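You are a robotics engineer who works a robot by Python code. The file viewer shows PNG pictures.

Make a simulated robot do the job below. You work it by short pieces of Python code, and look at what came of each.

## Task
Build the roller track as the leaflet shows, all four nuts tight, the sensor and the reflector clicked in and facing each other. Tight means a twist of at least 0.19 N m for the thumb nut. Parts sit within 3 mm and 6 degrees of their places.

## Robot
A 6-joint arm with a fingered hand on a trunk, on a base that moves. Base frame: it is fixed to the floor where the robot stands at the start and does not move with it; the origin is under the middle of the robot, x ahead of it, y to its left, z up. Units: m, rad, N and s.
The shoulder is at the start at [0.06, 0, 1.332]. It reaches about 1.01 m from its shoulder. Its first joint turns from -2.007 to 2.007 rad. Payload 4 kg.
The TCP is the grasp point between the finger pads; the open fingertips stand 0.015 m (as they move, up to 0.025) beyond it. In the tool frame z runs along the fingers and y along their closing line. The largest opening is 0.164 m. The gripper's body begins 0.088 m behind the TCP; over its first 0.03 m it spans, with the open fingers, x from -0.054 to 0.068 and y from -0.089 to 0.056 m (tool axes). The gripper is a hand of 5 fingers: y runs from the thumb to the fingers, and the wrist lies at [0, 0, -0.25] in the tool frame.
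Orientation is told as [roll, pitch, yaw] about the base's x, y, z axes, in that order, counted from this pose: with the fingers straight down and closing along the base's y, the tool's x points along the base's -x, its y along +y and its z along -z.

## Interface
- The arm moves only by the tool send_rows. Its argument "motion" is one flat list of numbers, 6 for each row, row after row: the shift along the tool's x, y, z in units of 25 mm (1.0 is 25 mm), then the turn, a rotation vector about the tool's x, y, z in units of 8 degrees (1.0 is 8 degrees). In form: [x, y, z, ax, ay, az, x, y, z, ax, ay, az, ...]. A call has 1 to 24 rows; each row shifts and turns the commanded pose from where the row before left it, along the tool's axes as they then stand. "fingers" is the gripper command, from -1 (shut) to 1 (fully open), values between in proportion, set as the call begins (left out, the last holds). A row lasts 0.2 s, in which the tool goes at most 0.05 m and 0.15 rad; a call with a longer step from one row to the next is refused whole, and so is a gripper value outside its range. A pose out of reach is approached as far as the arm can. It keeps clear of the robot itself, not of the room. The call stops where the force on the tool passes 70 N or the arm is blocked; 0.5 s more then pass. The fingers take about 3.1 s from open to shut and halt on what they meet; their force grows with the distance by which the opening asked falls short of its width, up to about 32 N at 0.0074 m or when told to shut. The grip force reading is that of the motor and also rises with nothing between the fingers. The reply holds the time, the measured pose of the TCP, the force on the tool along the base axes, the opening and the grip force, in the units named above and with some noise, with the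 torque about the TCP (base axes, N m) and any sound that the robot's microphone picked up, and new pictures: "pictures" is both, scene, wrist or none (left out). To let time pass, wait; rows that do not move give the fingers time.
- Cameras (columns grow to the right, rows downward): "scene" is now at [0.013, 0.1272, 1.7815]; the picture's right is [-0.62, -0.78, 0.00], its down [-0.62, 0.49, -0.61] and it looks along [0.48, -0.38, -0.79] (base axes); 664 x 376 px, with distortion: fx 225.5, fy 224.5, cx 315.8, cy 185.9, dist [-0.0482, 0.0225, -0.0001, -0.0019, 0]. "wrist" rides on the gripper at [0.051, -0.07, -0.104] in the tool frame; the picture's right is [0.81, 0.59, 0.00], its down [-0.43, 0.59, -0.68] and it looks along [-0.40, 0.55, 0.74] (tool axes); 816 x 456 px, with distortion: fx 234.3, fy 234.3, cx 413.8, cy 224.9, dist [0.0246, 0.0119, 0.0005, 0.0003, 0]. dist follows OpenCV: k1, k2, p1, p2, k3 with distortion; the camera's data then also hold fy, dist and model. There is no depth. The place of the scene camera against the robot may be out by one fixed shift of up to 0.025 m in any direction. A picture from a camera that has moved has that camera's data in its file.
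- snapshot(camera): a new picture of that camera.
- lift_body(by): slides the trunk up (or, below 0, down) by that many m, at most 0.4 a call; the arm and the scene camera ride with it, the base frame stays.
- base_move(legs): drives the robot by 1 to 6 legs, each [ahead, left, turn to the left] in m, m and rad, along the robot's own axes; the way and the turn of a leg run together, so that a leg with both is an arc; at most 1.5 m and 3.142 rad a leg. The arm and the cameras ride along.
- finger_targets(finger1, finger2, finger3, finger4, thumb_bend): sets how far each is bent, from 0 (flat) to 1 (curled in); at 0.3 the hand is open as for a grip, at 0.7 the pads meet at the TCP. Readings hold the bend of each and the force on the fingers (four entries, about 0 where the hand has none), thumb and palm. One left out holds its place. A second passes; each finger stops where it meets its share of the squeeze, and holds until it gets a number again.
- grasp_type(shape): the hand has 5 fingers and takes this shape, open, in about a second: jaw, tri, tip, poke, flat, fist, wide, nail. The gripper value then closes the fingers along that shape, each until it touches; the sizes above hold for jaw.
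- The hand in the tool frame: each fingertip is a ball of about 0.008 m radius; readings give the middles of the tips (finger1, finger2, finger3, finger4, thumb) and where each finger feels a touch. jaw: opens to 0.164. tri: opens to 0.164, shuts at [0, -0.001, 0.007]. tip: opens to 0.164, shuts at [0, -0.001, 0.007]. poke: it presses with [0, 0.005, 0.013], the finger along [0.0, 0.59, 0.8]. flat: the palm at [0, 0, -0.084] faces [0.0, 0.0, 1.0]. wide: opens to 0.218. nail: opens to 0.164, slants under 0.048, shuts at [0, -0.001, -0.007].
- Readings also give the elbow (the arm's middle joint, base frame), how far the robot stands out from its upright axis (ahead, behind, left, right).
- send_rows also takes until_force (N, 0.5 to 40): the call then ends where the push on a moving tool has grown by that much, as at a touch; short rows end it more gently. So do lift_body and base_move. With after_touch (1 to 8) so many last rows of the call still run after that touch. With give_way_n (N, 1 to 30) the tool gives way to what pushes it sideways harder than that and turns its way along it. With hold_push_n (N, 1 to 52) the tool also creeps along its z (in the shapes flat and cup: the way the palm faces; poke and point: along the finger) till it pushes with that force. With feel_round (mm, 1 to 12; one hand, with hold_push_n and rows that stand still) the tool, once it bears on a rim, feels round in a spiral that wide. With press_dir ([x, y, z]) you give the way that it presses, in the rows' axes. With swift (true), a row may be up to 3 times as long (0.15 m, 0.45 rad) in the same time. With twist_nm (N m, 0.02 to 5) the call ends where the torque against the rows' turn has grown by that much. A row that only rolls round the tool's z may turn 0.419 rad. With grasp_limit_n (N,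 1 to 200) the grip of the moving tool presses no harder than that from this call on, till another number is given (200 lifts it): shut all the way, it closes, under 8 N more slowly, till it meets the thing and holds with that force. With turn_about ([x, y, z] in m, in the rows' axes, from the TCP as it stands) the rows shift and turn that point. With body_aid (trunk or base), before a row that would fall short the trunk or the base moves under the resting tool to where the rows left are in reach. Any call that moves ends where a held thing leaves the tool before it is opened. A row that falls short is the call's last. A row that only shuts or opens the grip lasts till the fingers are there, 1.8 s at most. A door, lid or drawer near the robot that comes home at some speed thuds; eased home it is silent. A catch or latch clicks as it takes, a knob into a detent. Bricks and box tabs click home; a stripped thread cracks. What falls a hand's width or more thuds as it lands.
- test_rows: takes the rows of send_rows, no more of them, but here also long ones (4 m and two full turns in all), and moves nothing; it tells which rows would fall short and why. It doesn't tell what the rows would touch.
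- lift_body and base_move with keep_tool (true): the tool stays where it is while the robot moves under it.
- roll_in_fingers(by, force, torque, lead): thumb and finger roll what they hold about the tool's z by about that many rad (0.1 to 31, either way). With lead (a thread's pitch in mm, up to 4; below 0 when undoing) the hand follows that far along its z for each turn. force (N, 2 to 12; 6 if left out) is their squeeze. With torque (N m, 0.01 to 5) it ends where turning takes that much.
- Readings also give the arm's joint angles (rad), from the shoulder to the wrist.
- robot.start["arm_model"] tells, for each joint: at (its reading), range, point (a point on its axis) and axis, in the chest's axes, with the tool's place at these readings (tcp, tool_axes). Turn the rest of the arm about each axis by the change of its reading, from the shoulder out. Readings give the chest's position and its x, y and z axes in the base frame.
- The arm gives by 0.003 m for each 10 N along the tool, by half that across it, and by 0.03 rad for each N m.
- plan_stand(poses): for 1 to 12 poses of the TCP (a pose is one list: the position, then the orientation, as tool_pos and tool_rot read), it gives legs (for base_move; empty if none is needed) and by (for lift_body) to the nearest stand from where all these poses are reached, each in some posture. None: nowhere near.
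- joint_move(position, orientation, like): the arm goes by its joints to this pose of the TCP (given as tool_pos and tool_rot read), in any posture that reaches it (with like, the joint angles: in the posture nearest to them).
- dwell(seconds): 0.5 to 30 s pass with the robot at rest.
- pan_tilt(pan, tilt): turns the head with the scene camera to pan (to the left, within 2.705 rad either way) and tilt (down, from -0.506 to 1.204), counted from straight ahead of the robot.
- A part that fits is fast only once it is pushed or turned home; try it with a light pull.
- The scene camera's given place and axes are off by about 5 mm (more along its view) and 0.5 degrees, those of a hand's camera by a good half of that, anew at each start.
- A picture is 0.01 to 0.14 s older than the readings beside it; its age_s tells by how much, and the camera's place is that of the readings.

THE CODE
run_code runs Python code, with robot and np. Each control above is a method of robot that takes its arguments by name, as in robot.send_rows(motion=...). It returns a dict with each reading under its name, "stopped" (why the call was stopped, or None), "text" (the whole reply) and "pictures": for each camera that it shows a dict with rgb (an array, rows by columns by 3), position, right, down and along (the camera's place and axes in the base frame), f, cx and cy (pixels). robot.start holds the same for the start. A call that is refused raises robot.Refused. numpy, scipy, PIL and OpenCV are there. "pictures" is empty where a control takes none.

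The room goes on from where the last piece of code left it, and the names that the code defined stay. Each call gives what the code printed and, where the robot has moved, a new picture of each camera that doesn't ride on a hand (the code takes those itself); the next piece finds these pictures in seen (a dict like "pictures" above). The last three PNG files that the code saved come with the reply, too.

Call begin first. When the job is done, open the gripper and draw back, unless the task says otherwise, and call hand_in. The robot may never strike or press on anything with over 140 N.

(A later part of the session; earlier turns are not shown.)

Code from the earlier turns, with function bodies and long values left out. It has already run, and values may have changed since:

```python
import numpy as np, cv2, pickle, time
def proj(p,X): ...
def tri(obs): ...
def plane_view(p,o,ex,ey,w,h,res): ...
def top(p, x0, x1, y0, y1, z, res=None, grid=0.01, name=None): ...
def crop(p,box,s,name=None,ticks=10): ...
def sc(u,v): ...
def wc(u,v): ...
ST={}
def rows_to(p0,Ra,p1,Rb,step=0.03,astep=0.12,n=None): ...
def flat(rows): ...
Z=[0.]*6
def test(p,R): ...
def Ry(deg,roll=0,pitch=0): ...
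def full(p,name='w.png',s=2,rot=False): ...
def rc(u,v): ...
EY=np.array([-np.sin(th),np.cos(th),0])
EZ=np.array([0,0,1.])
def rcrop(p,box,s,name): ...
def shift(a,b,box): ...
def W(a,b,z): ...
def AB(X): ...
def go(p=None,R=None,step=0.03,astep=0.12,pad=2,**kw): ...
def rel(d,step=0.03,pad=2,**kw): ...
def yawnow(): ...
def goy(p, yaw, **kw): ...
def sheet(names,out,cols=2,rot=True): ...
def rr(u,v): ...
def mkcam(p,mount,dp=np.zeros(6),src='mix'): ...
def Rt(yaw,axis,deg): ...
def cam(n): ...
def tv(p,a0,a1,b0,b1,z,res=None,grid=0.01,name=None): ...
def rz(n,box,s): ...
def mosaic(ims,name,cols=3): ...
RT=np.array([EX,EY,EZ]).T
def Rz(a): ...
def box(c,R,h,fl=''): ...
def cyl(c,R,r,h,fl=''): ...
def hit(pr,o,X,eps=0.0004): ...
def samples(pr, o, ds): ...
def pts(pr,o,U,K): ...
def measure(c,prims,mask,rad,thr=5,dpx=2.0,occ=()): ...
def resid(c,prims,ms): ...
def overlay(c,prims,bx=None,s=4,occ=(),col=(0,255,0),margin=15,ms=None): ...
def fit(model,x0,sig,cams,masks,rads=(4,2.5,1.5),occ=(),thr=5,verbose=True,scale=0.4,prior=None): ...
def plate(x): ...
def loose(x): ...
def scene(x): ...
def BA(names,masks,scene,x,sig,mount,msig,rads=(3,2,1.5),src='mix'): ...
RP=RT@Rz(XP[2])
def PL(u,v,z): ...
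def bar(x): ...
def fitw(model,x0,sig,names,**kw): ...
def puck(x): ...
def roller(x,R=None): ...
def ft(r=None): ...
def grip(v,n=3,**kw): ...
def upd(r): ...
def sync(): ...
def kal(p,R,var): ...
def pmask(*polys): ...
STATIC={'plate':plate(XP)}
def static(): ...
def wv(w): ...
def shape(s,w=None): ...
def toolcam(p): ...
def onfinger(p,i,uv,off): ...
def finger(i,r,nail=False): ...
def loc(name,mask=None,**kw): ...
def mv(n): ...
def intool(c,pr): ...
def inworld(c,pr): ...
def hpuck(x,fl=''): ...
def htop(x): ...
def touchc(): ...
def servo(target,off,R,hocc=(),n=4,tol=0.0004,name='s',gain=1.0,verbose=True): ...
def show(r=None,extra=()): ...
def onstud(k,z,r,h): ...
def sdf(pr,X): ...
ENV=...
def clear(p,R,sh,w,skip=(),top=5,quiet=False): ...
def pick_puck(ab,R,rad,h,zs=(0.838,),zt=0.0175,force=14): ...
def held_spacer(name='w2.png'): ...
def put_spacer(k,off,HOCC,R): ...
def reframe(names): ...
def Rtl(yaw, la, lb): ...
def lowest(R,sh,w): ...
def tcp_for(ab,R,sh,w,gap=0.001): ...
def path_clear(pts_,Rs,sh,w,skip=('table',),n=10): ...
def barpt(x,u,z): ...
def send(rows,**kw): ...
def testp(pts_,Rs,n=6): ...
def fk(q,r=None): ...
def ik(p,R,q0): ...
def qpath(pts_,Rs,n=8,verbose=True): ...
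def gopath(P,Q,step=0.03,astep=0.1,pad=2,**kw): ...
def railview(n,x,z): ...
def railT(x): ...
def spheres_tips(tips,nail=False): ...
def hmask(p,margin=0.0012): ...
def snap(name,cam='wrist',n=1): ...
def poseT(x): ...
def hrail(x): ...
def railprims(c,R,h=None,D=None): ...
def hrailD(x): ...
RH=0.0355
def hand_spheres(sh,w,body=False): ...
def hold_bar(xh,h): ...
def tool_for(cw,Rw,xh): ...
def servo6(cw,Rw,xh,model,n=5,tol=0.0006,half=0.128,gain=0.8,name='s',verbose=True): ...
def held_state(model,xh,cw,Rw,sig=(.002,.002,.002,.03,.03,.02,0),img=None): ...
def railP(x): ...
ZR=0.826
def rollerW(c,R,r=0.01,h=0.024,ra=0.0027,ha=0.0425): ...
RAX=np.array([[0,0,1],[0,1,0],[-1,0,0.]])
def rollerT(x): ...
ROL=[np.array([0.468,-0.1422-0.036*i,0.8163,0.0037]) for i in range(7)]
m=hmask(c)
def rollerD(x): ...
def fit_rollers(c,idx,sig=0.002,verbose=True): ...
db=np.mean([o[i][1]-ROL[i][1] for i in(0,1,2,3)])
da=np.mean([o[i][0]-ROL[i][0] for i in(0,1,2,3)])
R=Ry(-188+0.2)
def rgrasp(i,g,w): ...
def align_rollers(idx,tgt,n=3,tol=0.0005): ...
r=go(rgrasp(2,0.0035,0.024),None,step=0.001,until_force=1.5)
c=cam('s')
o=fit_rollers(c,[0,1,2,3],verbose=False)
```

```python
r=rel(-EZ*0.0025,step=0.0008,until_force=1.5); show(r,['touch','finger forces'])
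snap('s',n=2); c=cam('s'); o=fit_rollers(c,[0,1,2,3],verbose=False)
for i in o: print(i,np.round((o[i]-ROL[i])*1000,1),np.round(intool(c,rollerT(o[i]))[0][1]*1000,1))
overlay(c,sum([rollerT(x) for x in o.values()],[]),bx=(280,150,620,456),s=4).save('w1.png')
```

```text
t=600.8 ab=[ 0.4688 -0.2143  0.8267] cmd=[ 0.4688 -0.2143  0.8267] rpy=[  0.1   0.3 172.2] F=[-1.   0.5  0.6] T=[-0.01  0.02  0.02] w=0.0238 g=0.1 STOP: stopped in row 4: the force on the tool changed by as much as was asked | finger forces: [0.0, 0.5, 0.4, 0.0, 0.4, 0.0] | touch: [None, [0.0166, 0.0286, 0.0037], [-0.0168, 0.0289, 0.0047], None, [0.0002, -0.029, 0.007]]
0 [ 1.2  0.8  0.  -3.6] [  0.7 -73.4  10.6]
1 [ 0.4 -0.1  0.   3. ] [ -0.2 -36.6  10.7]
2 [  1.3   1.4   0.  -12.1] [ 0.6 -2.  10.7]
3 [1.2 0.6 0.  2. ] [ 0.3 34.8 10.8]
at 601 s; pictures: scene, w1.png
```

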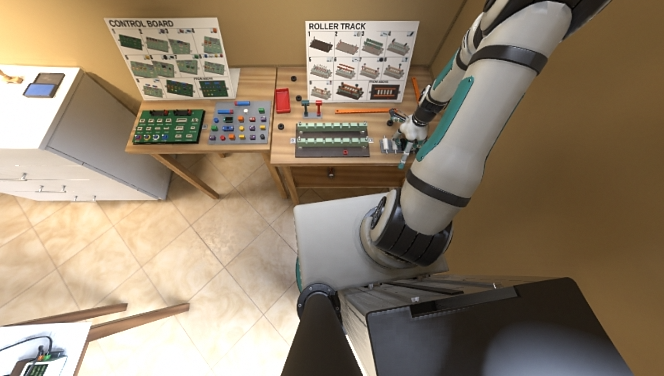

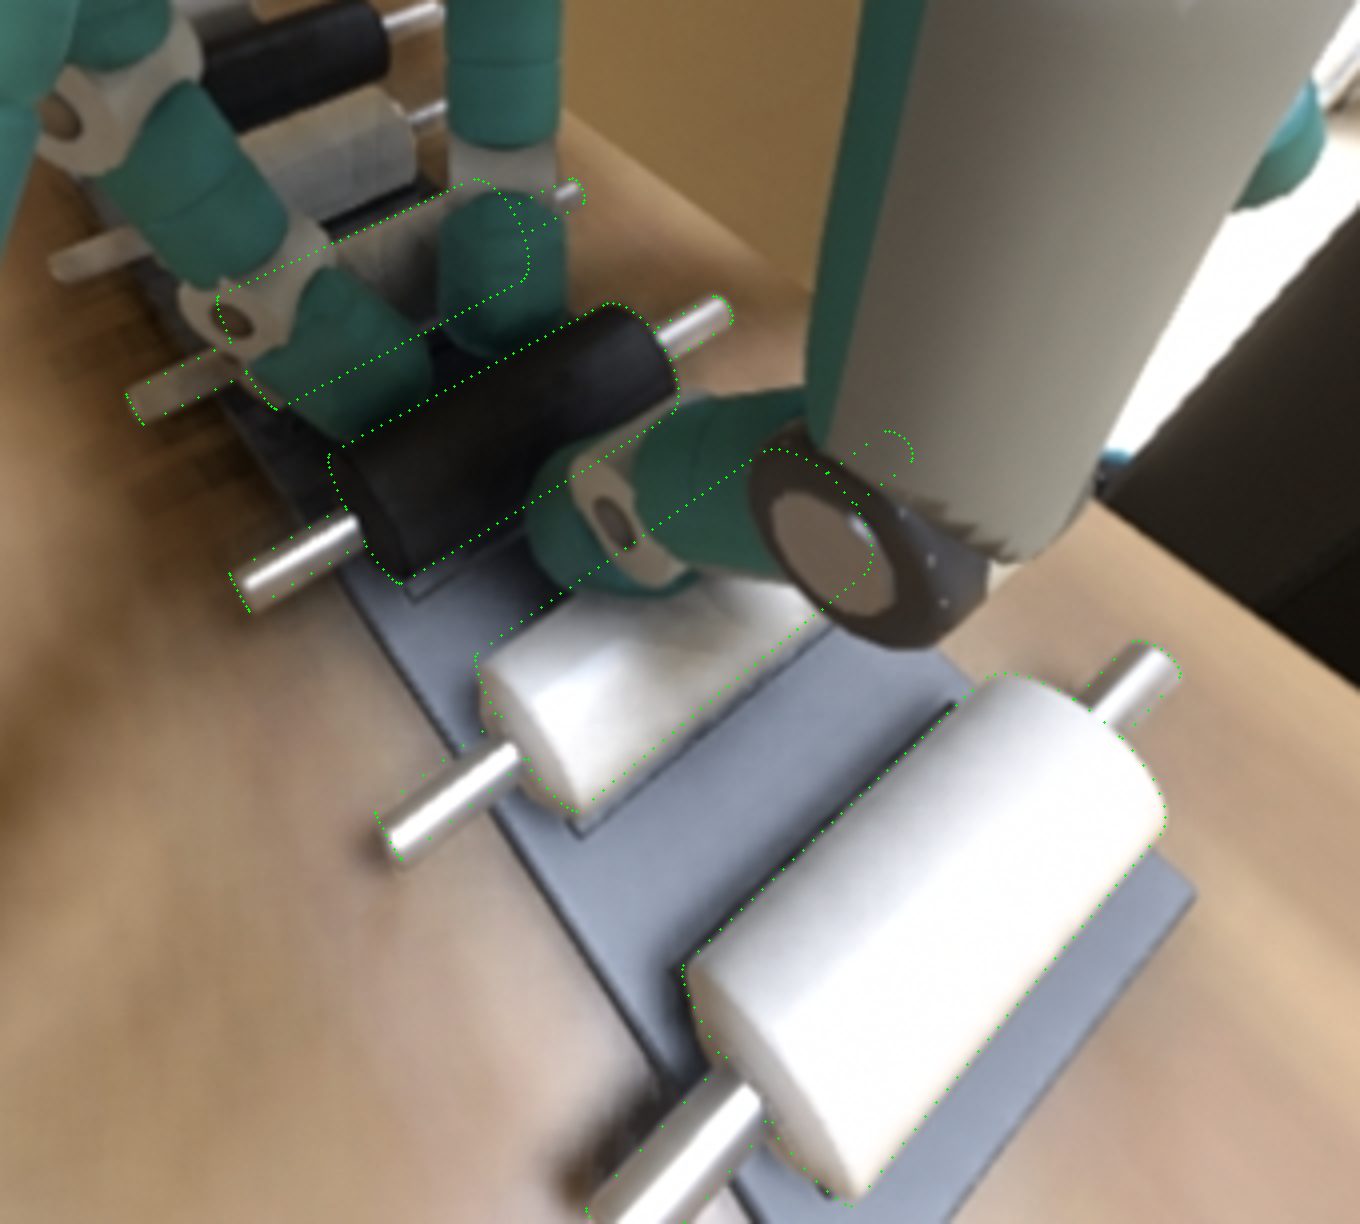

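```python
r=grip(-1,n=6,grasp_limit_n=7); show(r,['finger forces','touch']); ft()
def hroller(x): 
    c,Rh=poseT(x); return rollerW(c,Rh@RAX)
r=rel(EZ*0.006,step=0.002); show(r,['finger forces','touch'])
p=snap('g',n=2); t=toolcam(p)
xh=fit(hroller,[0,-0.002,0.0105,0,0,0],[.002,.002,.002,0,.03,.03],[t],[hmask(p)],thr=4,rads=(5,3,1.5))
overlay(t,hroller(xh),bx=(280,150,620,456),s=4).save('w1.png')
```

```text
t=602.6 ab=[ 0.4689 -0.2145  0.8263] cmd=[ 0.4688 -0.2143  0.8267] rpy=[  0.1   0.3 172.2] F=[-0.1  0.   0.4] T=[ 0.01  0.   -0.01] w=0.0192 g=7.4 | finger forces: [0.1, 3.0, 3.2, 0.0, 6.1, 0.0] | touch: [None, [0.0098, 0.0078, 0.0079], [-0.0102, 0.0079, 0.0083], None, [-0.0007, -0.0105, 0.0066]]
tip w 0.0192 bend [0.24, 0.66, 0.66, 0.2, 0.66] [[92.7, -30.4, 3.4], [9.7, 14.3, 6.6], [-9.9, 14.0, 6.0], [-95.5, -30.8, 3.1], [-0.2, -15.7, 6.1]]
t=603.9 ab=[ 0.4679 -0.2155  0.8347] cmd=[ 0.4684 -0.2149  0.8337] rpy=[  0.1   0.3 172.2] F=[ 0.   0.5 -0.4] T=[0.02 0.01 0.04] w=0.0184 g=7.3 | finger forces: [0.0, 2.9, 3.5, 0.0, 6.5, 0.1] | touch: [None, [0.0105, 0.0076, 0.0072], [-0.0106, 0.0073, 0.0083], None, [-0.0002, -0.0105, 0.0069]]
fit [-0.0001 -0.0014  0.0112  0.      0.0175  0.0202] sd(mm) [ 0.16  0.23  0.37  0.   11.11  6.8 ] n 82 med 0.25
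at 604 s; pictures: scene, w1.png
```

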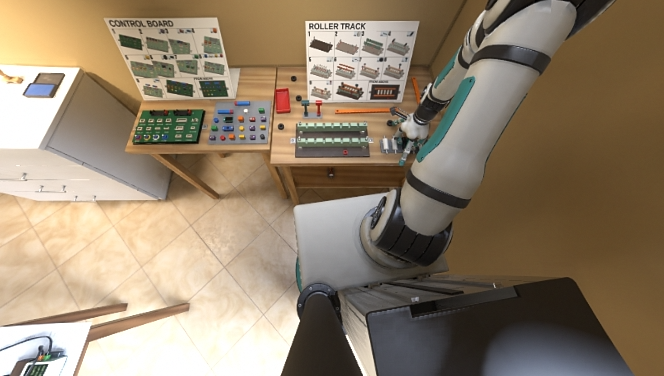

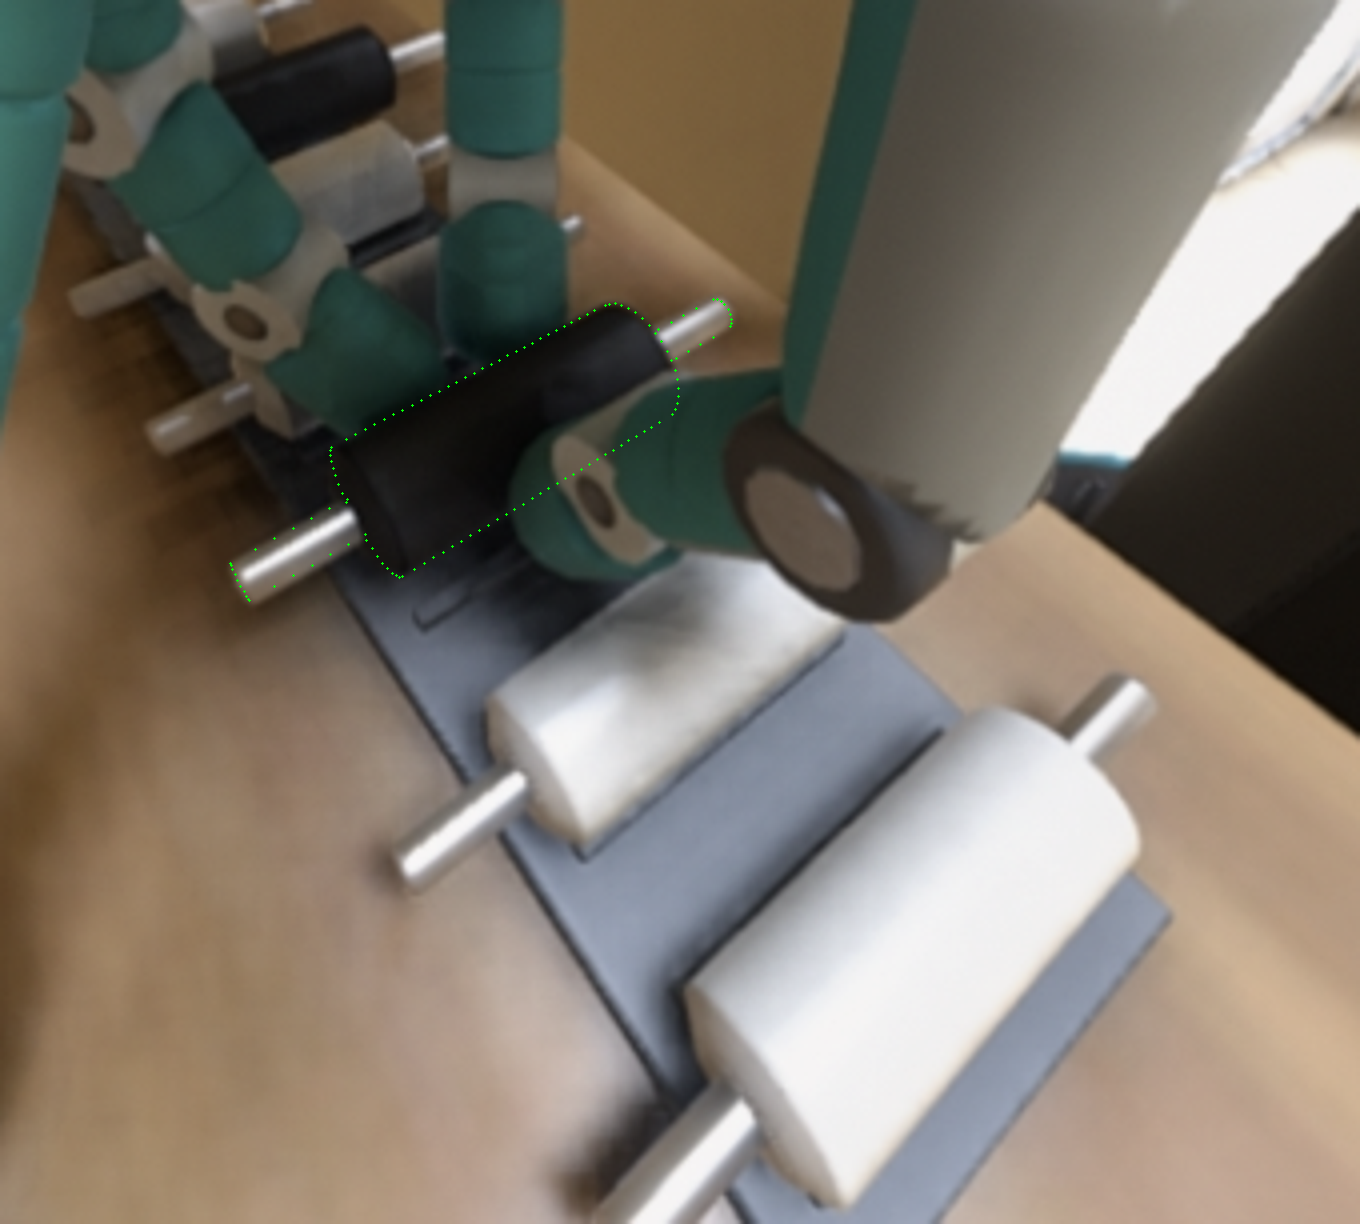

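```python
r=upd(robot.finger_targets(finger1=0.38,finger4=0.38)); ft()
for k in range(3):
    r=upd(robot.dwell(seconds=4)); show(r,['finger forces','touch'])
    p=snap('g',n=2); t=toolcam(p)
    xh=fit(hroller,xh,[.002,.002,.002,0,.03,.03],[t],[hmask(p)],thr=4,rads=(3,1.5))
ft()
SLOT=lambda k,dz=0: PL(0,(3-k)*0.034,ZR+RH-0.0125+0.0027+dz)
RWr=RP@Rz(np.pi)
for k,yaw in[(0,-188),(6,-188),(6,-8),(1,-188),(2,-188)]:
    pt,Rt_=tool_for(SLOT(k,0.001),RP@Rz(np.radians(yaw+8)),xh); print(k,yaw,AB(pt),[(n,round(float(v)*1000,1)) for n,v in clear(pt,Rt_,'now',0,quiet=True)])
```

```text
fingers w 0.0748 bend [0.27, 0.66, 0.66, 0.19, 0.66] [[88.5, -28.8, 4.6], [9.7, 14.3, 6.6], [-9.9, 14.0, 6.0], [-98.5, -32.0, 0.4], [-0.2, -15.7, 6.1]]
t=608.8 ab=[ 0.4679 -0.2155  0.8346] cmd=[ 0.4684 -0.2149  0.8337] rpy=[  0.1   0.3 172.2] F=[ 0.  -0.  -0.2] T=[ 0.03 -0.02  0.02] w=0.0747 g=6.6 | finger forces: [0.0, 3.1, 3.5, 0.0, 6.7, 0.0] | touch: [None, [0.0097, 0.008, 0.0071], [-0.0107, 0.0084, 0.0087], None, [0.0, -0.0108, 0.007]]
fit [ 0.0002 -0.0017  0.011   0.      0.0169  0.0118] sd(mm) [ 0.15  0.22  0.35  0.   10.72  6.57] n 82 med 0.2
t=612.8 ab=[ 0.4679 -0.2155  0.8346] cmd=[ 0.4684 -0.2149  0.8337] rpy=[  0.1   0.3 172.2] F=[-0.1 -0.  -0.3] T=[ 0.01 -0.03 -0.01] w=0.0747 g=6.5 | finger forces: [0.0, 3.1, 3.5, 0.0, 6.7, 0.0] | touch: [None, [0.009, 0.0082, 0.0065], [-0.0099, 0.008, 0.0079], None, [0.0002, -0.011, 0.0069]]
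fit [ 0.0001 -0.0016  0.0111  0.      0.0171  0.0116] sd(mm) [ 0.16  0.23  0.37  0.   11.26  6.71] n 81 med 0.27
t=616.8 ab=[ 0.4679 -0.2155  0.8346] cmd=[ 0.4684 -0.2149  0.8337] rpy=[  0.1   0.3 172.2] F=[-0.   0.1 -0.4] T=[-0.01 -0.03  0.01] w=0.0747 g=6.8 | finger forces: [0.0, 3.1, 3.5, 0.0, 6.7, 0.0] | touch: [None, [0.0101, 0.0081, 0.007], [-0.0097, 0.0081, 0.0077], None, [-0.0008, -0.0107, 0.0071]]
fit [ 0.0002 -0.0017  0.011   0.      0.018   0.0113] sd(mm) [ 0.16  0.23  0.37  0.   10.98  6.65] n 78 med 0.22
fingers w 0.0747 bend [0.27, 0.66, 0.66, 0.18, 0.66] [[88.0, -28.8, 3.6], [9.7, 14.3, 6.6], [-9.9, 14.0, 6.0], [-98.6, -31.8, 1.4], [-0.2, -15.7, 6.1]]
0 -188 [0.497  0.1749 0.8637] [('railB', 4.5), ('railF', 5.7), ('sensor', 22.0), ('plate', 23.2), ('spFL', 34.9)]
6 -188 [ 0.4977 -0.0291  0.8637] [('plate', 1.4), ('railB', 4.5), ('railF', 5.7), ('spBR', 28.6), ('spFR', 29.6)]
6 -8 [ 0.4976 -0.0258  0.8637] [('railF', 4.5), ('railB', 5.7), ('plate', 23.2), ('spBR', 34.9), ('spFR', 35.2)]
1 -188 [0.4971 0.1409 0.8637] [('railB', 4.5), ('railF', 5.7), ('sensor', 21.9), ('plate', 28.6), ('refl', 35.6)]
2 -188 [0.4972 0.1069 0.8637] [('railB', 4.5), ('railF', 5.7), ('refl', 24.3), ('sensor', 33.3), ('plate', 39.6)]
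at 617 s; pictures: scene
```

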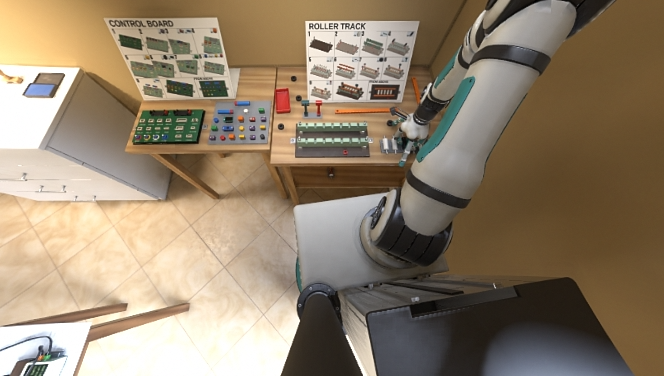

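```python
ENV.pop('ro2',None)
def carry_roller(k,xh,yaw=-188):
    Rw=RP@Rz(np.radians(yaw+8)); pt,Rt_=tool_for(SLOT(k,0.022),Rw,xh)
    p0=ST['cp'].copy(); up=p0.copy(); up[2]=0.87; hi=p0.copy(); hi[2]=0.925; hi+=EY*0.03; ov=pt.copy(); ov[2]=0.925
    if yaw==-188: way=[up,hi,ov,pt]; Rs=[ST['cR'],Ry(-188),Rt_,Rt_]
    else: way=[up,hi,W(0.49,-0.18,0.935),W(0.49,-0.10,0.935),W(0.49,-0.05,0.935),ov,pt]; Rs=[ST['cR'],Ry(-188),Ry(-188),Ry(-100),Ry(-30),Rt_,Rt_]
    if not(qpath(way,Rs) and path_clear(way,Rs,'now',0,skip=['table']+['ro%d'%i for i in range(7)])>0.004): return None
    r=gopath(way,Rs,step=0.015,astep=0.08); show(r)
    if r['stopped']: return None
    p=snap('g',n=2); t=toolcam(p)
    x=fit(hroller,xh,[.002,.002,.001,0,.015,.015],[t],[hmask(p)],thr=4,rads=(3,1.5))
    c=servo6(SLOT(k,0.016),Rw,x,hroller,n=4,tol=0.0008,half=0.036)
    overlay(c,static()+inworld(c,hroller(x)),bx=(200,120,620,420),s=3.5).save('w1.png')
    return x
xh=carry_roller(0,xh)
```

```text
q end [-0.3   0.63  1.96  0.01  0.57  1.99] min|q6| 0.39 max|q5| 0.01 margin 0.38 err 0.0000
path [('nut0', 15.6), ('railB', 16.2), ('railF', 17.1), ('sensor', 20.6), ('plate', 24.6)]
t=625.8 ab=[0.4961 0.1754 0.886 ] cmd=[0.497  0.1753 0.8857] rpy=[ -0.1  -0.9 172.8] F=[-0.   0.1 -0.5] T=[0.02 0.01 0.04] w=0.0747 g=6.9
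fit [ 0.0004 -0.0019  0.0114  0.      0.0085  0.0116] sd(mm) [0.13 0.2  0.3  0.   8.9  5.37] n 86 med 0.27
 ends err mm [ 0.5 -1.8 -5. ] [ 0.5 -1.8 -5.8] rot mrad [  0.7 -10.4   0.5]
 ends err mm [ 0.5  0.  -1. ] [ 0.5  0.  -1.7] rot mrad [ 1.2 -9.9 -0.1]
at 627 s; pictures: scene, w1.png
```

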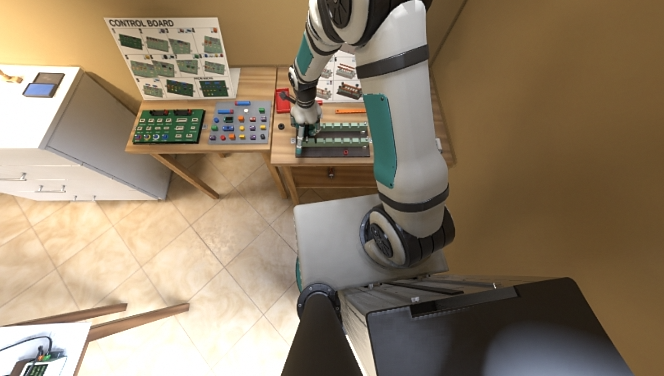

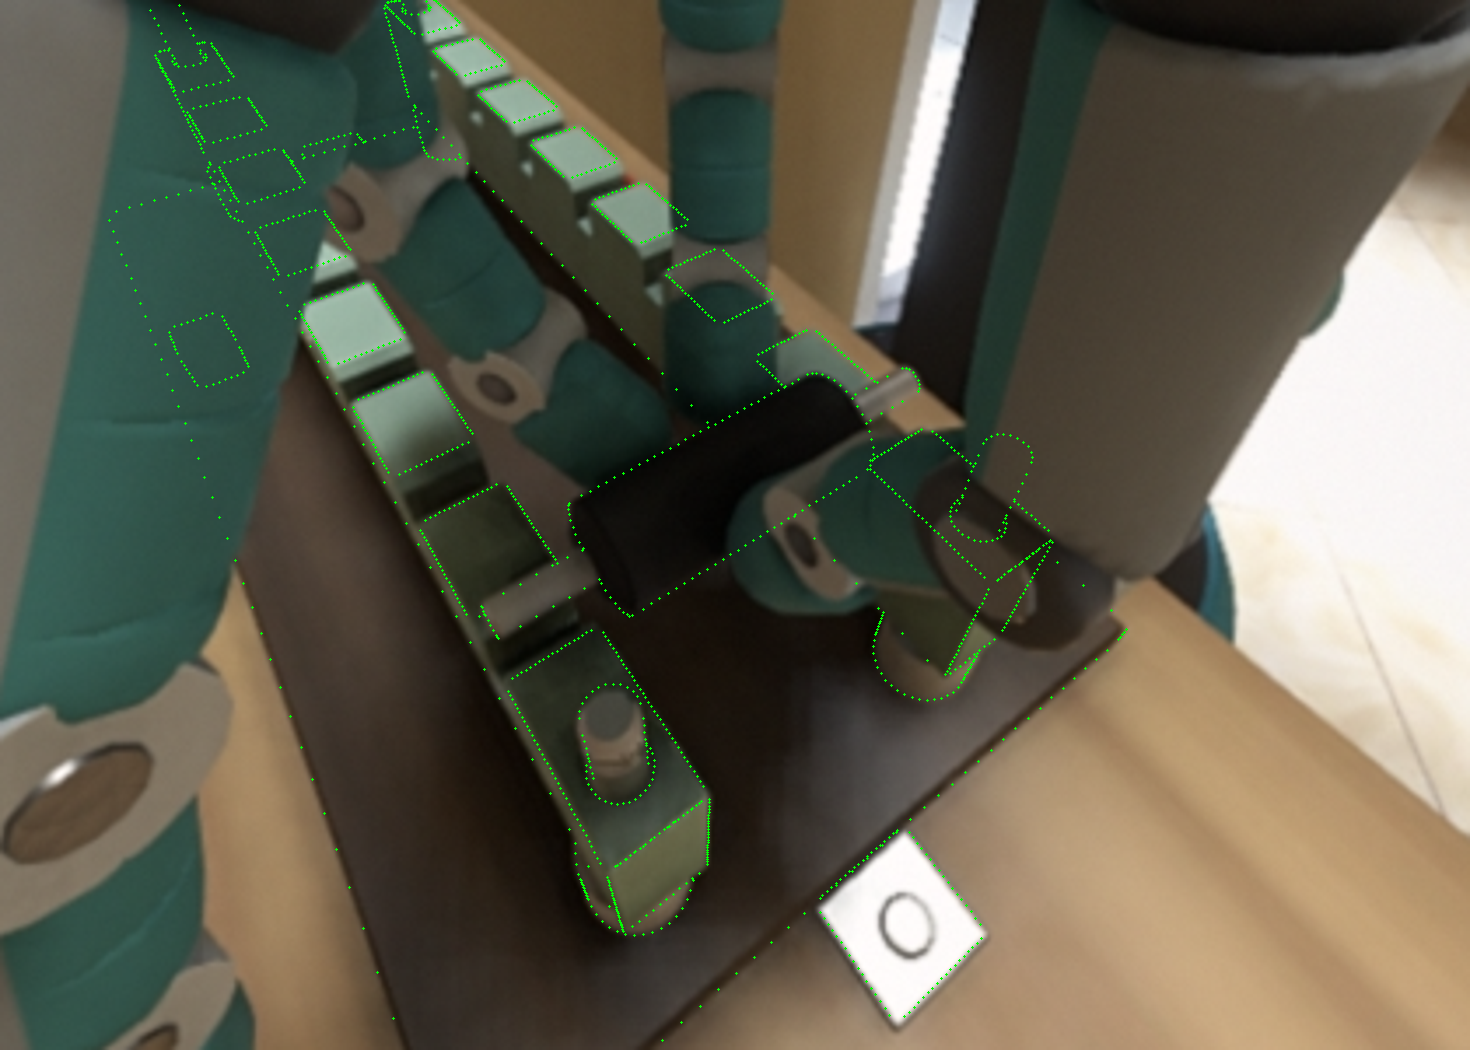

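```python
def seat_roller(k,xh,yaw=-188,w=0.026):
    Rw=RP@Rz(np.radians(yaw+8)); ch,Rh=poseT(xh)
    tgt=SLOT(k,-0.002)-ST['cR']@ch
    r=go(tgt,None,step=0.0015,until_force=1.8); show(r,['touch'])
    p=snap('g',n=1); t=toolcam(p); x=fit(hroller,xh,[.002,.002,.001,0,.015,.015],[t],[hmask(p)],thr=4,rads=(3,1.5),verbose=False)
    c=loc('g',occ=inworld(cam('g'),hroller(x)),update=False,verbose=False); e=AB(c['TP']+c['TR']@x[:3]-SLOT(k)); print(' roller rel. seat',np.round(e*1000,1))
    if e[2]>0.0065 or abs(e[1])>0.0025 or abs(e[0])>0.0025:
        overlay(c,static()+inworld(c,hroller(x)),bx=(200,120,620,420),s=3.5).save('w1.png'); return False
    b=0.7-w/0.41; r=upd(robot.finger_targets(finger2=b,finger3=b,thumb_bend=b)); send([Z]*2); ft()
    ST['cp']=c['TP'].copy()
    r=rel(EZ*0.015,step=0.003,until_force=3); show(r)
    r=rel(EZ*0.045,step=0.015)
    p=snap('s',n=2); pr=lambda x: rollerW(PL(x[0],(3-k)*0.034+x[1],SLOT(k)[2]+x[2]),RP@Rz(x[3])@RAX)
    c=loc('s',occ=pr([0,0,0,0])); x=fit(pr,[0,0,0,0],[.002,.001,.002,.02],[c],[hmask(c)],thr=4,occ=static(),rads=(4,2,1.5))
    STATIC['slot%d'%k]=pr([x[0],0,0,0])
    overlay(c,static(),bx=(200,120,620,420),s=3.5).save('w1.png'); return True
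print(seat_roller(0,xh))
```

```text
t=629.9 ab=[0.4993 0.1743 0.8641] cmd=[0.4993 0.1743 0.8641] rpy=[ -0.1  -0.5 172.8] F=[-0.3  0.5  0.9] T=[ 0.   -0.02 -0.02] w=0.0747 g=6.9 STOP: stopped in row 13: the force on the tool changed by as much as was asked | touch: [None, [0.0102, 0.0081, 0.0063], [-0.0099, 0.0065, 0.0077], None, [-0.0001, -0.0115, 0.0079]]
 roller rel. seat [3.  0.8 1.9]
False
at 630 s; pictures: scene, w1.png
```

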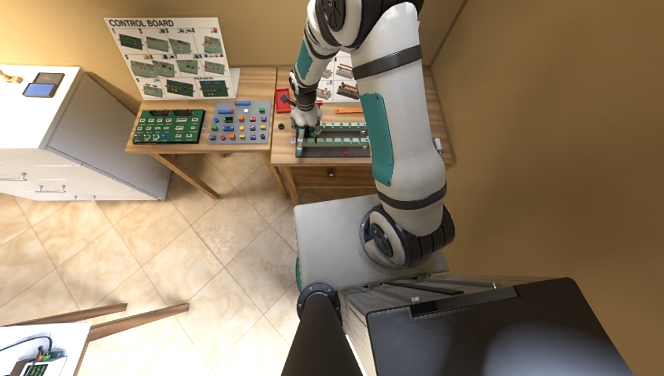

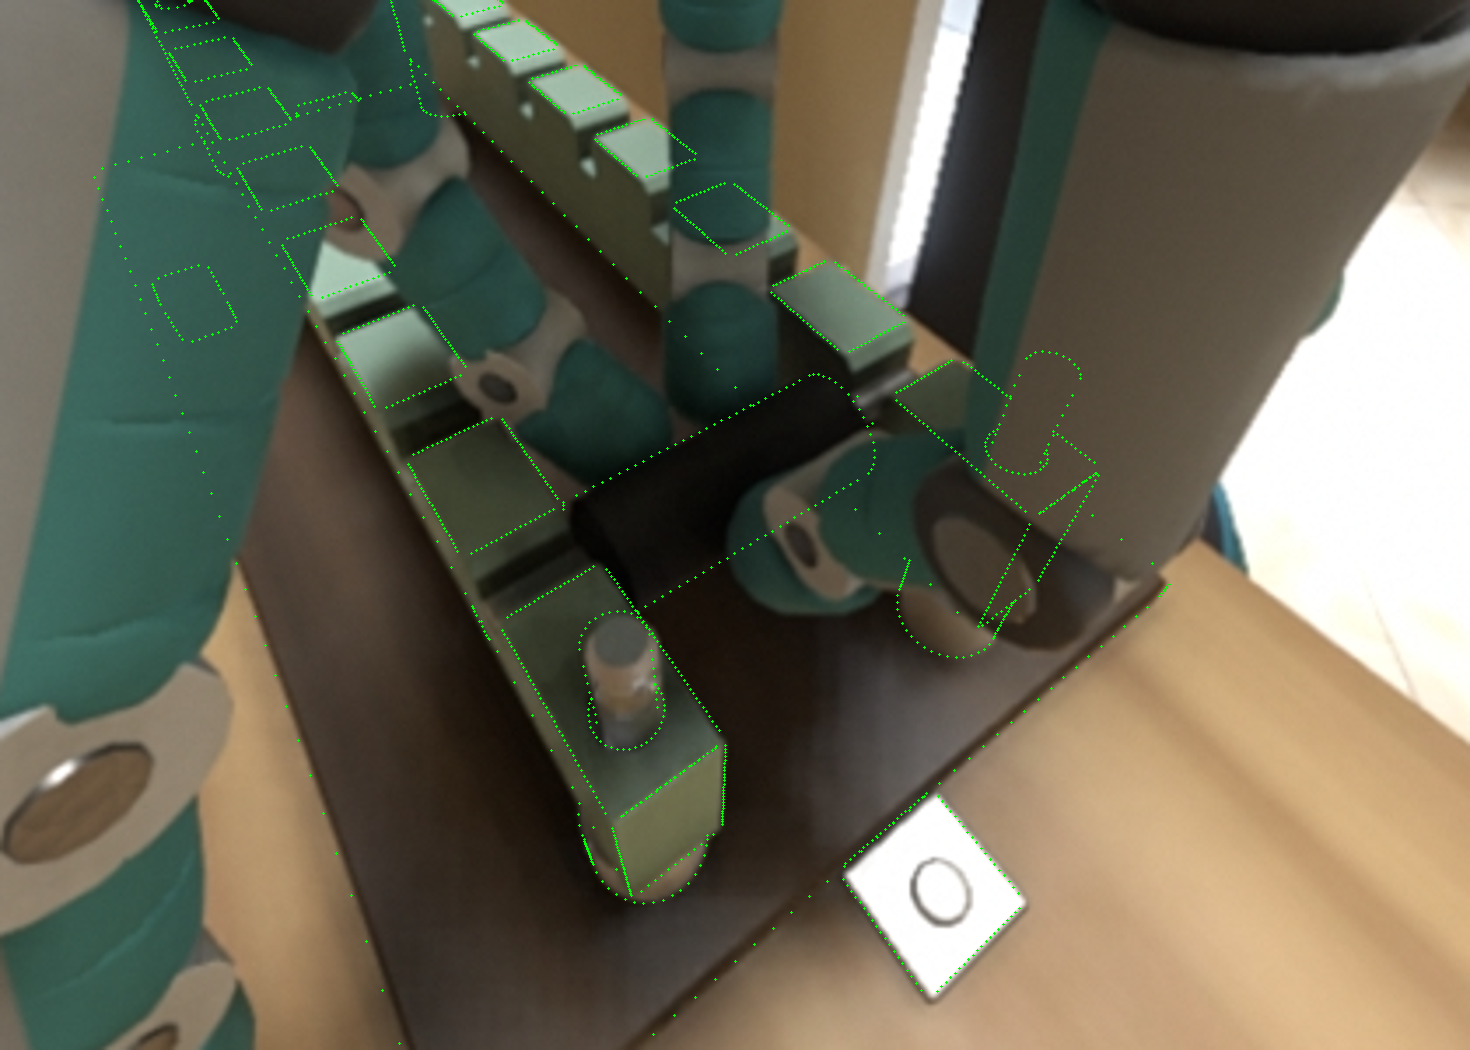

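```python
def roller_err(k,xh):
    p=snap('g',n=2); t=toolcam(p); x=fit(hroller,xh,[.001,.001,.0005,0,.01,.01],[t],[hmask(p)],thr=4,rads=(3,1.5),verbose=False,occ=intool(cam('g'),static()))
    c=loc('g',occ=inworld(cam('g'),hroller(x)),update=False,verbose=False); e=AB(c['TP']+c['TR']@x[:3]-SLOT(k)); print(' roller rel. seat',np.round(e*1000,1),'in hand',np.round(x[:3]*1000,1))
    ST['cp']=c['TP'].copy(); ST['P']=0.05
    return e,c,x
def seat_roller(k,xh,yaw=-188,w=0.026,zstop=-0.002,down=True):
    if down:
        tgt=SLOT(k,max(zstop,0.004))-ST['cR']@xh[:3]; r=go(tgt,None,step=0.0015,until_force=1.8); show(r)
    for it in range(4):
        e,c,x=roller_err(k,xh)
        if abs(e[0])<0.0009 or e[2]>0.009: break
        show(rel(W(-e[0]*0.9,-e[1]*0.5,0.001 if e[2]<0.003 else 0),step=0.001,pad=3))
    if e[2]>zstop+0.0007:
        r=rel(EZ*(zstop-e[2]),step=0.001,until_force=1.8); show(r); e,c,x=roller_err(k,xh)
    if e[2]>0.007 or abs(e[1])>0.0025 or abs(e[0])>0.0018:
        overlay(c,static()+inworld(c,hroller(x)),bx=(200,120,620,420),s=3.5).save('w1.png'); return False
    b=0.7-w/0.41; r=upd(robot.finger_targets(finger2=b,finger3=b,thumb_bend=b)); send([Z]*2); ft()
    r=rel(EZ*0.015,step=0.003,until_force=3); show(r)
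    r=rel(EZ*0.045,step=0.015)
    p=snap('s',n=2); pr=lambda x: rollerW(PL(x[0],(3-k)*0.034+x[1],SLOT(k)[2]+x[2]),RP@Rz(x[3])@RAX)
    c=loc('s',occ=pr([0,0,0,0])); x=fit(pr,[0,0,0,0],[.002,.001,.002,.02],[c],[hmask(c)],thr=4,occ=static(),rads=(4,2,1.5))
    STATIC['slot%d'%k]=pr([x[0],0,0,0])
    overlay(c,static(),bx=(200,120,620,420),s=3.5).save('w1.png'); return True
print(seat_roller(0,xh,down=False))
```

```text
roller rel. seat [ 3.  -0.   0.6] in hand [ 1.7 -2.1 11.1]
t=631.2 ab=[0.4955 0.1738 0.8649] cmd=[0.4956 0.1744 0.8644] rpy=[ -0.1  -0.6 172.8] F=[0.3 0.1 0.2] T=[-0.   -0.04 -0.02] w=0.0747 g=6.0
 roller rel. seat [ 0.1 -0.   0.7] in hand [ 0.9 -2.1 11.1]
t=632.1 ab=[0.4953 0.1738 0.8649] cmd=[0.4953 0.1738 0.8649] rpy=[ -0.1  -0.5 172.8] F=[0.5 0.7 0.5] T=[-0.01 -0.    0.06] w=0.0747 g=6.8 STOP: stopped in row 2: the force on the tool changed by as much as was asked
 roller rel. seat [0.2 0.1 0.8] in hand [ 1.1 -2.2 11.1]
fingers w 0.0654 bend [0.33, 0.63, 0.64, 0.17, 0.63] [[80.1, -26.2, 7.2], [13.1, 18.0, 7.4], [-13.0, 17.4, 7.1], [-99.7, -32.0, 0.3], [0.1, -22.6, 6.7]]
t=636.0 ab=[0.4953 0.1739 0.8793] cmd=[0.4961 0.1744 0.8786] rpy=[ -0.1  -0.6 172.8] F=[ 0.1 -0.2  0. ] T=[-0.02 -0.   -0.01] w=0.0654 g=0.0
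loc s TP [0.4958 0.1735 0.9233] -cmd [-0.2 -0.8 -0.5] rot [-1.3 -0.3  1.1] sd [0.1  0.1  0.16 0.93 1.11 0.58] n 716 med 0.32
fit [0.0012 0.0002 0.0001 0.004 ] sd(mm) [0.17 0.41 1.08 7.46] n 71 med 0.11
True
at 637 s; pictures: scene, w1.png
```

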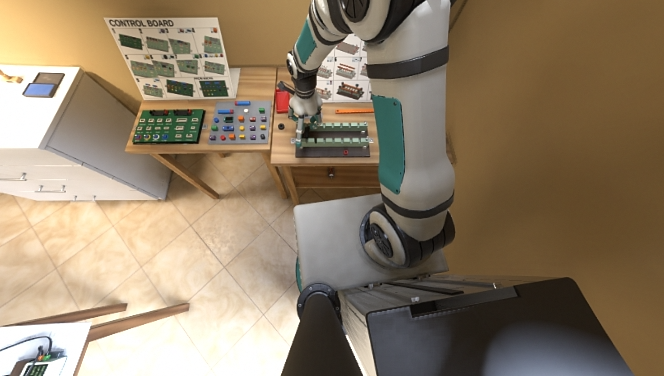

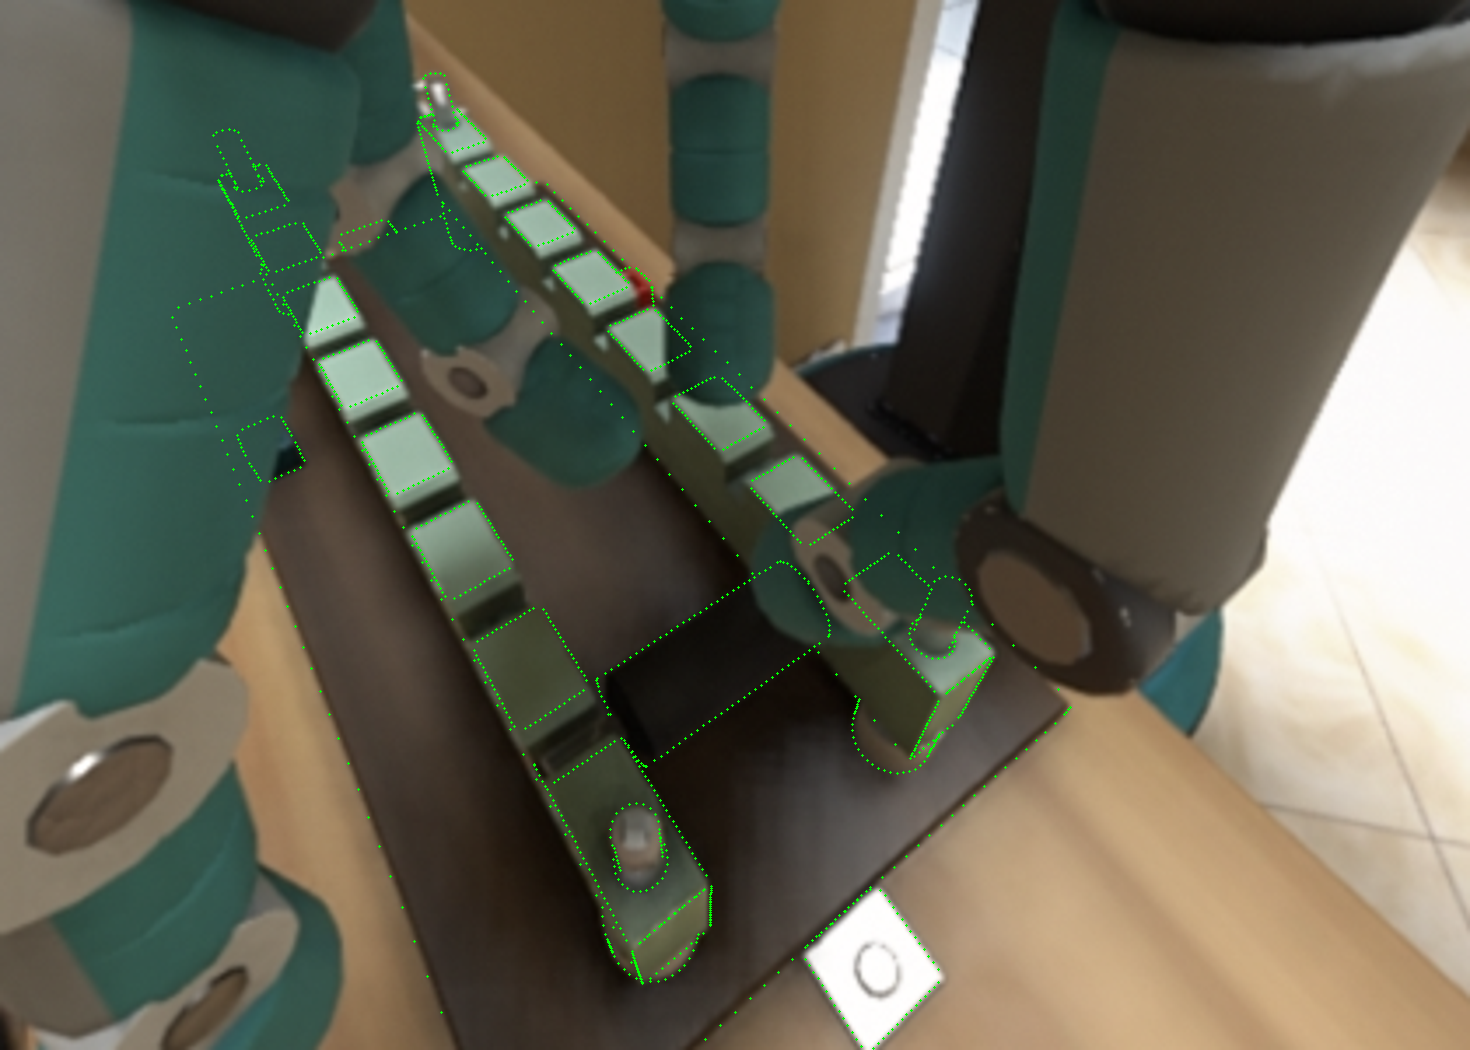

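```python
import inspect
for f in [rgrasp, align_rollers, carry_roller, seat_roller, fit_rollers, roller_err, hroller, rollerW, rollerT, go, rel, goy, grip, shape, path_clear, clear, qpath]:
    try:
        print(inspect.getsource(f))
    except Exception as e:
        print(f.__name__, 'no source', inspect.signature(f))
import os
print(os.listdir('.'))
print(ST['p'], AB(ST['p']))
print(ENV.keys())
```

```text
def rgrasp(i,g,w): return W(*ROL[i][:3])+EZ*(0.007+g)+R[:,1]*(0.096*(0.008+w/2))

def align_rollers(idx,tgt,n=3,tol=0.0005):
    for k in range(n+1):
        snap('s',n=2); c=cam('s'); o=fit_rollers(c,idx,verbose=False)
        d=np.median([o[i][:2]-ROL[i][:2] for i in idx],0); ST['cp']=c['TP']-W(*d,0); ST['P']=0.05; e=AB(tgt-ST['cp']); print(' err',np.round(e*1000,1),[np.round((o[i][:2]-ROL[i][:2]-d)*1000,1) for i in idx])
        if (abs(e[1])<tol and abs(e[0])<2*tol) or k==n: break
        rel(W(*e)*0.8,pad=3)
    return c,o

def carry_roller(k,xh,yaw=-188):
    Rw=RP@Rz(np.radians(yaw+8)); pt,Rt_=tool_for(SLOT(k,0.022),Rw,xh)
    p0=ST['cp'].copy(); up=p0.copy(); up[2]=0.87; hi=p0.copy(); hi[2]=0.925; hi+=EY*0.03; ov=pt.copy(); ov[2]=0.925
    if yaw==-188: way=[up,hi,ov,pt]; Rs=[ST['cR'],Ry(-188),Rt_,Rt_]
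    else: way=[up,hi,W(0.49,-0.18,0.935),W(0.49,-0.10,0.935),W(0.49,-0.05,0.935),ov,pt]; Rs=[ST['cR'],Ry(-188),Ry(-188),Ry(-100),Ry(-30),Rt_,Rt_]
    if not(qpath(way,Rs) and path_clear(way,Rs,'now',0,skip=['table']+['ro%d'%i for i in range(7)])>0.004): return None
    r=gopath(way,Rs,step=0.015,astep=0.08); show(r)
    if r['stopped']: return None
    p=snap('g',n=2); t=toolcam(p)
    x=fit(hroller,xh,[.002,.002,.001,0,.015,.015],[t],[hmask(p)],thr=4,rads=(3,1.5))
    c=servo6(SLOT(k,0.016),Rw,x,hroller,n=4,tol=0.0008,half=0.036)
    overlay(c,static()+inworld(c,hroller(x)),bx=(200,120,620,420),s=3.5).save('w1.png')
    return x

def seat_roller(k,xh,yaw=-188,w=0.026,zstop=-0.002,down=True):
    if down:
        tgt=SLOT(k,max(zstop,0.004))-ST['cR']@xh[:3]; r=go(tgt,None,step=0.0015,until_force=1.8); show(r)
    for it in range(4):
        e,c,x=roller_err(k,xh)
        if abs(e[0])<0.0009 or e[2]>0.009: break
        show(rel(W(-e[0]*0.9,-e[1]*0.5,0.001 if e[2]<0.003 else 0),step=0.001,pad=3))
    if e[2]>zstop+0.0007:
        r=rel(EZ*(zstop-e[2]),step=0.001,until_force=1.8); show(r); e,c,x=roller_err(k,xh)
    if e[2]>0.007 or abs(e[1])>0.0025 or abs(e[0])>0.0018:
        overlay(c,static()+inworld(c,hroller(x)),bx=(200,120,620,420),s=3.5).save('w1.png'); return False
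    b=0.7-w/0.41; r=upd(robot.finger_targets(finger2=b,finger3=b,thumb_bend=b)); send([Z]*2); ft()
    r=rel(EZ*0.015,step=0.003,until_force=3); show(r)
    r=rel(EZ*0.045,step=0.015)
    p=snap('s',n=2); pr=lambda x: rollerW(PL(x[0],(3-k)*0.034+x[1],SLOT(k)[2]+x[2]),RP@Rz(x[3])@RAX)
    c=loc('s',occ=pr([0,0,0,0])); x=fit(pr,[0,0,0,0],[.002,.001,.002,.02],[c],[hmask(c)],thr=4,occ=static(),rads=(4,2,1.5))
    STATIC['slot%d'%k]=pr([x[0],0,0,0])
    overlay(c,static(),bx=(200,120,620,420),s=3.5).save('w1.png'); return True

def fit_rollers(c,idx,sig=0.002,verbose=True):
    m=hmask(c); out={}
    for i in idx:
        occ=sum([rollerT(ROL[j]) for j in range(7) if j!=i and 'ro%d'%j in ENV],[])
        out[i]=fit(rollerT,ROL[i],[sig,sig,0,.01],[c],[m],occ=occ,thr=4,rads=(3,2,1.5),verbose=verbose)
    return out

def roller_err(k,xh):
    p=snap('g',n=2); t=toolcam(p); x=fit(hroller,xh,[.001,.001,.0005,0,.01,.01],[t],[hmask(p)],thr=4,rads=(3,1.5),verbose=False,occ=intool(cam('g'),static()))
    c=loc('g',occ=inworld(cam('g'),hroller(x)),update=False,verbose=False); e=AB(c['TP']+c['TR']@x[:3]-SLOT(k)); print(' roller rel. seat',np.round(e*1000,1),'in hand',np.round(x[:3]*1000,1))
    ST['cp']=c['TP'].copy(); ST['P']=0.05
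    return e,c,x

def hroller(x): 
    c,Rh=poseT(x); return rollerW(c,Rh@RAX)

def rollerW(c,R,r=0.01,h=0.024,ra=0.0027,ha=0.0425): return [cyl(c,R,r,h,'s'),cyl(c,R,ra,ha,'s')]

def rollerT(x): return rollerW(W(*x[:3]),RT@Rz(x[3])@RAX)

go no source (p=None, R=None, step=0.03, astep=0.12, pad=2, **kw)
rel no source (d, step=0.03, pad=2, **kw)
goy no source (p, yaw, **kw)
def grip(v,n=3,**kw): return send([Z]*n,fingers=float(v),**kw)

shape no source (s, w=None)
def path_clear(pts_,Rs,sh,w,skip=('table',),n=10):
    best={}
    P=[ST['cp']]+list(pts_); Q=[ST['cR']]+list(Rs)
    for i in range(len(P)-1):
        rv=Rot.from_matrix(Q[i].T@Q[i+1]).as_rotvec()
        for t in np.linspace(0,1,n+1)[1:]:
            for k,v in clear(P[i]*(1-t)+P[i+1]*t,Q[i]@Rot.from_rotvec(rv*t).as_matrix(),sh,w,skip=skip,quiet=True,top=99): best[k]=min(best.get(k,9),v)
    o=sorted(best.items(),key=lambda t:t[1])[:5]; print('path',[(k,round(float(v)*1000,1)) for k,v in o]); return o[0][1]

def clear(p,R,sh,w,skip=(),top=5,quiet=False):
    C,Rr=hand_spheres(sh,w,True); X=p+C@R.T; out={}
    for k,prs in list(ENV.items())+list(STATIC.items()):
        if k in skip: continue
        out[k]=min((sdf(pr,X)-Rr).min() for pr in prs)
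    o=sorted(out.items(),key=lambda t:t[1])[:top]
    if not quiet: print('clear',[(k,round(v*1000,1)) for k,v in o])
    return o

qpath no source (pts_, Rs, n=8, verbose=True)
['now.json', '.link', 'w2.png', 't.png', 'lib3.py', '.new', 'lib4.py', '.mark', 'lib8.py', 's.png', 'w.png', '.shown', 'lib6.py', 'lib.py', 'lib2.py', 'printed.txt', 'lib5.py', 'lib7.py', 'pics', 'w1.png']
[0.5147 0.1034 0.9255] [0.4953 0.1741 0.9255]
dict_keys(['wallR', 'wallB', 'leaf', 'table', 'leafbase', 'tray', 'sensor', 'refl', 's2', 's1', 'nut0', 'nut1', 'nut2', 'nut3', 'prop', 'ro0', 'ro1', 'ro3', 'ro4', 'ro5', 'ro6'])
at 637 s; pictures: none, as the robot has not moved
```

```python
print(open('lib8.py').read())
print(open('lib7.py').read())
r=robot.snapshot(camera='scene'); 
from PIL import Image
im=Image.fromarray(r['pictures']['scene']['rgb']); im.resize((1328,752),Image.LANCZOS).save('s.png')
p=snap('s',n=2); full(p).save('w.png') if hasattr(full(p),'save') else None
```

```text
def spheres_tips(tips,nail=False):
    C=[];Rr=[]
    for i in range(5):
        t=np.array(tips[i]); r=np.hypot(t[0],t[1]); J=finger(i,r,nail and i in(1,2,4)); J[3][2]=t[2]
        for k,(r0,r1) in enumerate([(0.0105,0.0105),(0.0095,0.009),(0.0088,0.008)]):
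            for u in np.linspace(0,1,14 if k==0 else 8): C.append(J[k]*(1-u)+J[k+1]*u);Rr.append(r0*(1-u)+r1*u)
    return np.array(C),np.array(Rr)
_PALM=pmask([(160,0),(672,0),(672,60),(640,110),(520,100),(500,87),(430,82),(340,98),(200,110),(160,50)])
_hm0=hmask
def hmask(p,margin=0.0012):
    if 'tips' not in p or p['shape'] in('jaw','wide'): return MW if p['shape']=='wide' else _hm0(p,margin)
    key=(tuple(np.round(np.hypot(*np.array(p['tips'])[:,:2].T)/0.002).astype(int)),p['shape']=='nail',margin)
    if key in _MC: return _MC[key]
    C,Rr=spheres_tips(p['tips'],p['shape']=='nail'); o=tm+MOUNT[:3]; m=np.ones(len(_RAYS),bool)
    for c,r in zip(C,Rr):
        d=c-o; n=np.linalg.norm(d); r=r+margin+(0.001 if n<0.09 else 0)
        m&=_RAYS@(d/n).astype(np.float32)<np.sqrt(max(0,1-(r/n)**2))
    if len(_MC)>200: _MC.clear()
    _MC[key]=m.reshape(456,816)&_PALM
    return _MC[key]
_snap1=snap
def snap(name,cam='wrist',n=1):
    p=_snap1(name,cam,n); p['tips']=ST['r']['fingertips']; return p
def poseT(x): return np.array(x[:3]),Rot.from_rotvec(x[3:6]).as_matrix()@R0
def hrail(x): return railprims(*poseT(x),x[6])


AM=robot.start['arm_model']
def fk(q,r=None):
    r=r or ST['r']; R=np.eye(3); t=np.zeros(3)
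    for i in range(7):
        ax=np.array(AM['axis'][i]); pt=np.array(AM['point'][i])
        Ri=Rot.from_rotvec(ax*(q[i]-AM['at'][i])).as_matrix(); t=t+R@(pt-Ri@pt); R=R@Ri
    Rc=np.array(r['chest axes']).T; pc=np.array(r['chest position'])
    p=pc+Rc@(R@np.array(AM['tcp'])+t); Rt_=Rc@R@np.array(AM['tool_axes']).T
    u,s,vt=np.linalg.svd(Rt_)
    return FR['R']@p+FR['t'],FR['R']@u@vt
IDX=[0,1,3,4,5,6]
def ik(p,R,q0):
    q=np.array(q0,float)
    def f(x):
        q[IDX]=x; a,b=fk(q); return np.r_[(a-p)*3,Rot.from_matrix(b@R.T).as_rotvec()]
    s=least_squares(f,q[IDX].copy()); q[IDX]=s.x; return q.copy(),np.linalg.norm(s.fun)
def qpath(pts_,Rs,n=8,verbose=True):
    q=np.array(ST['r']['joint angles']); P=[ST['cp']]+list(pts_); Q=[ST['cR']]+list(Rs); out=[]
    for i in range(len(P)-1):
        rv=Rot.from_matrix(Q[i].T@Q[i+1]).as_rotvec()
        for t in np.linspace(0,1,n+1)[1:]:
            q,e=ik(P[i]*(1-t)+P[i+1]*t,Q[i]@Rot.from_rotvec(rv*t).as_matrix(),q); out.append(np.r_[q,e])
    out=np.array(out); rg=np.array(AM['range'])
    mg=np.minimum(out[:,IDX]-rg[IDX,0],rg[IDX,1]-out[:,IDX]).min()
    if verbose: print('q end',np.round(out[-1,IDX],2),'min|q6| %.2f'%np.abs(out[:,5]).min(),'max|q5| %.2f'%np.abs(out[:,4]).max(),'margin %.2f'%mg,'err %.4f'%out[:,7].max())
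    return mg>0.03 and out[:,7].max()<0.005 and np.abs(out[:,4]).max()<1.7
at 637 s; pictures: s.png, w.png
```

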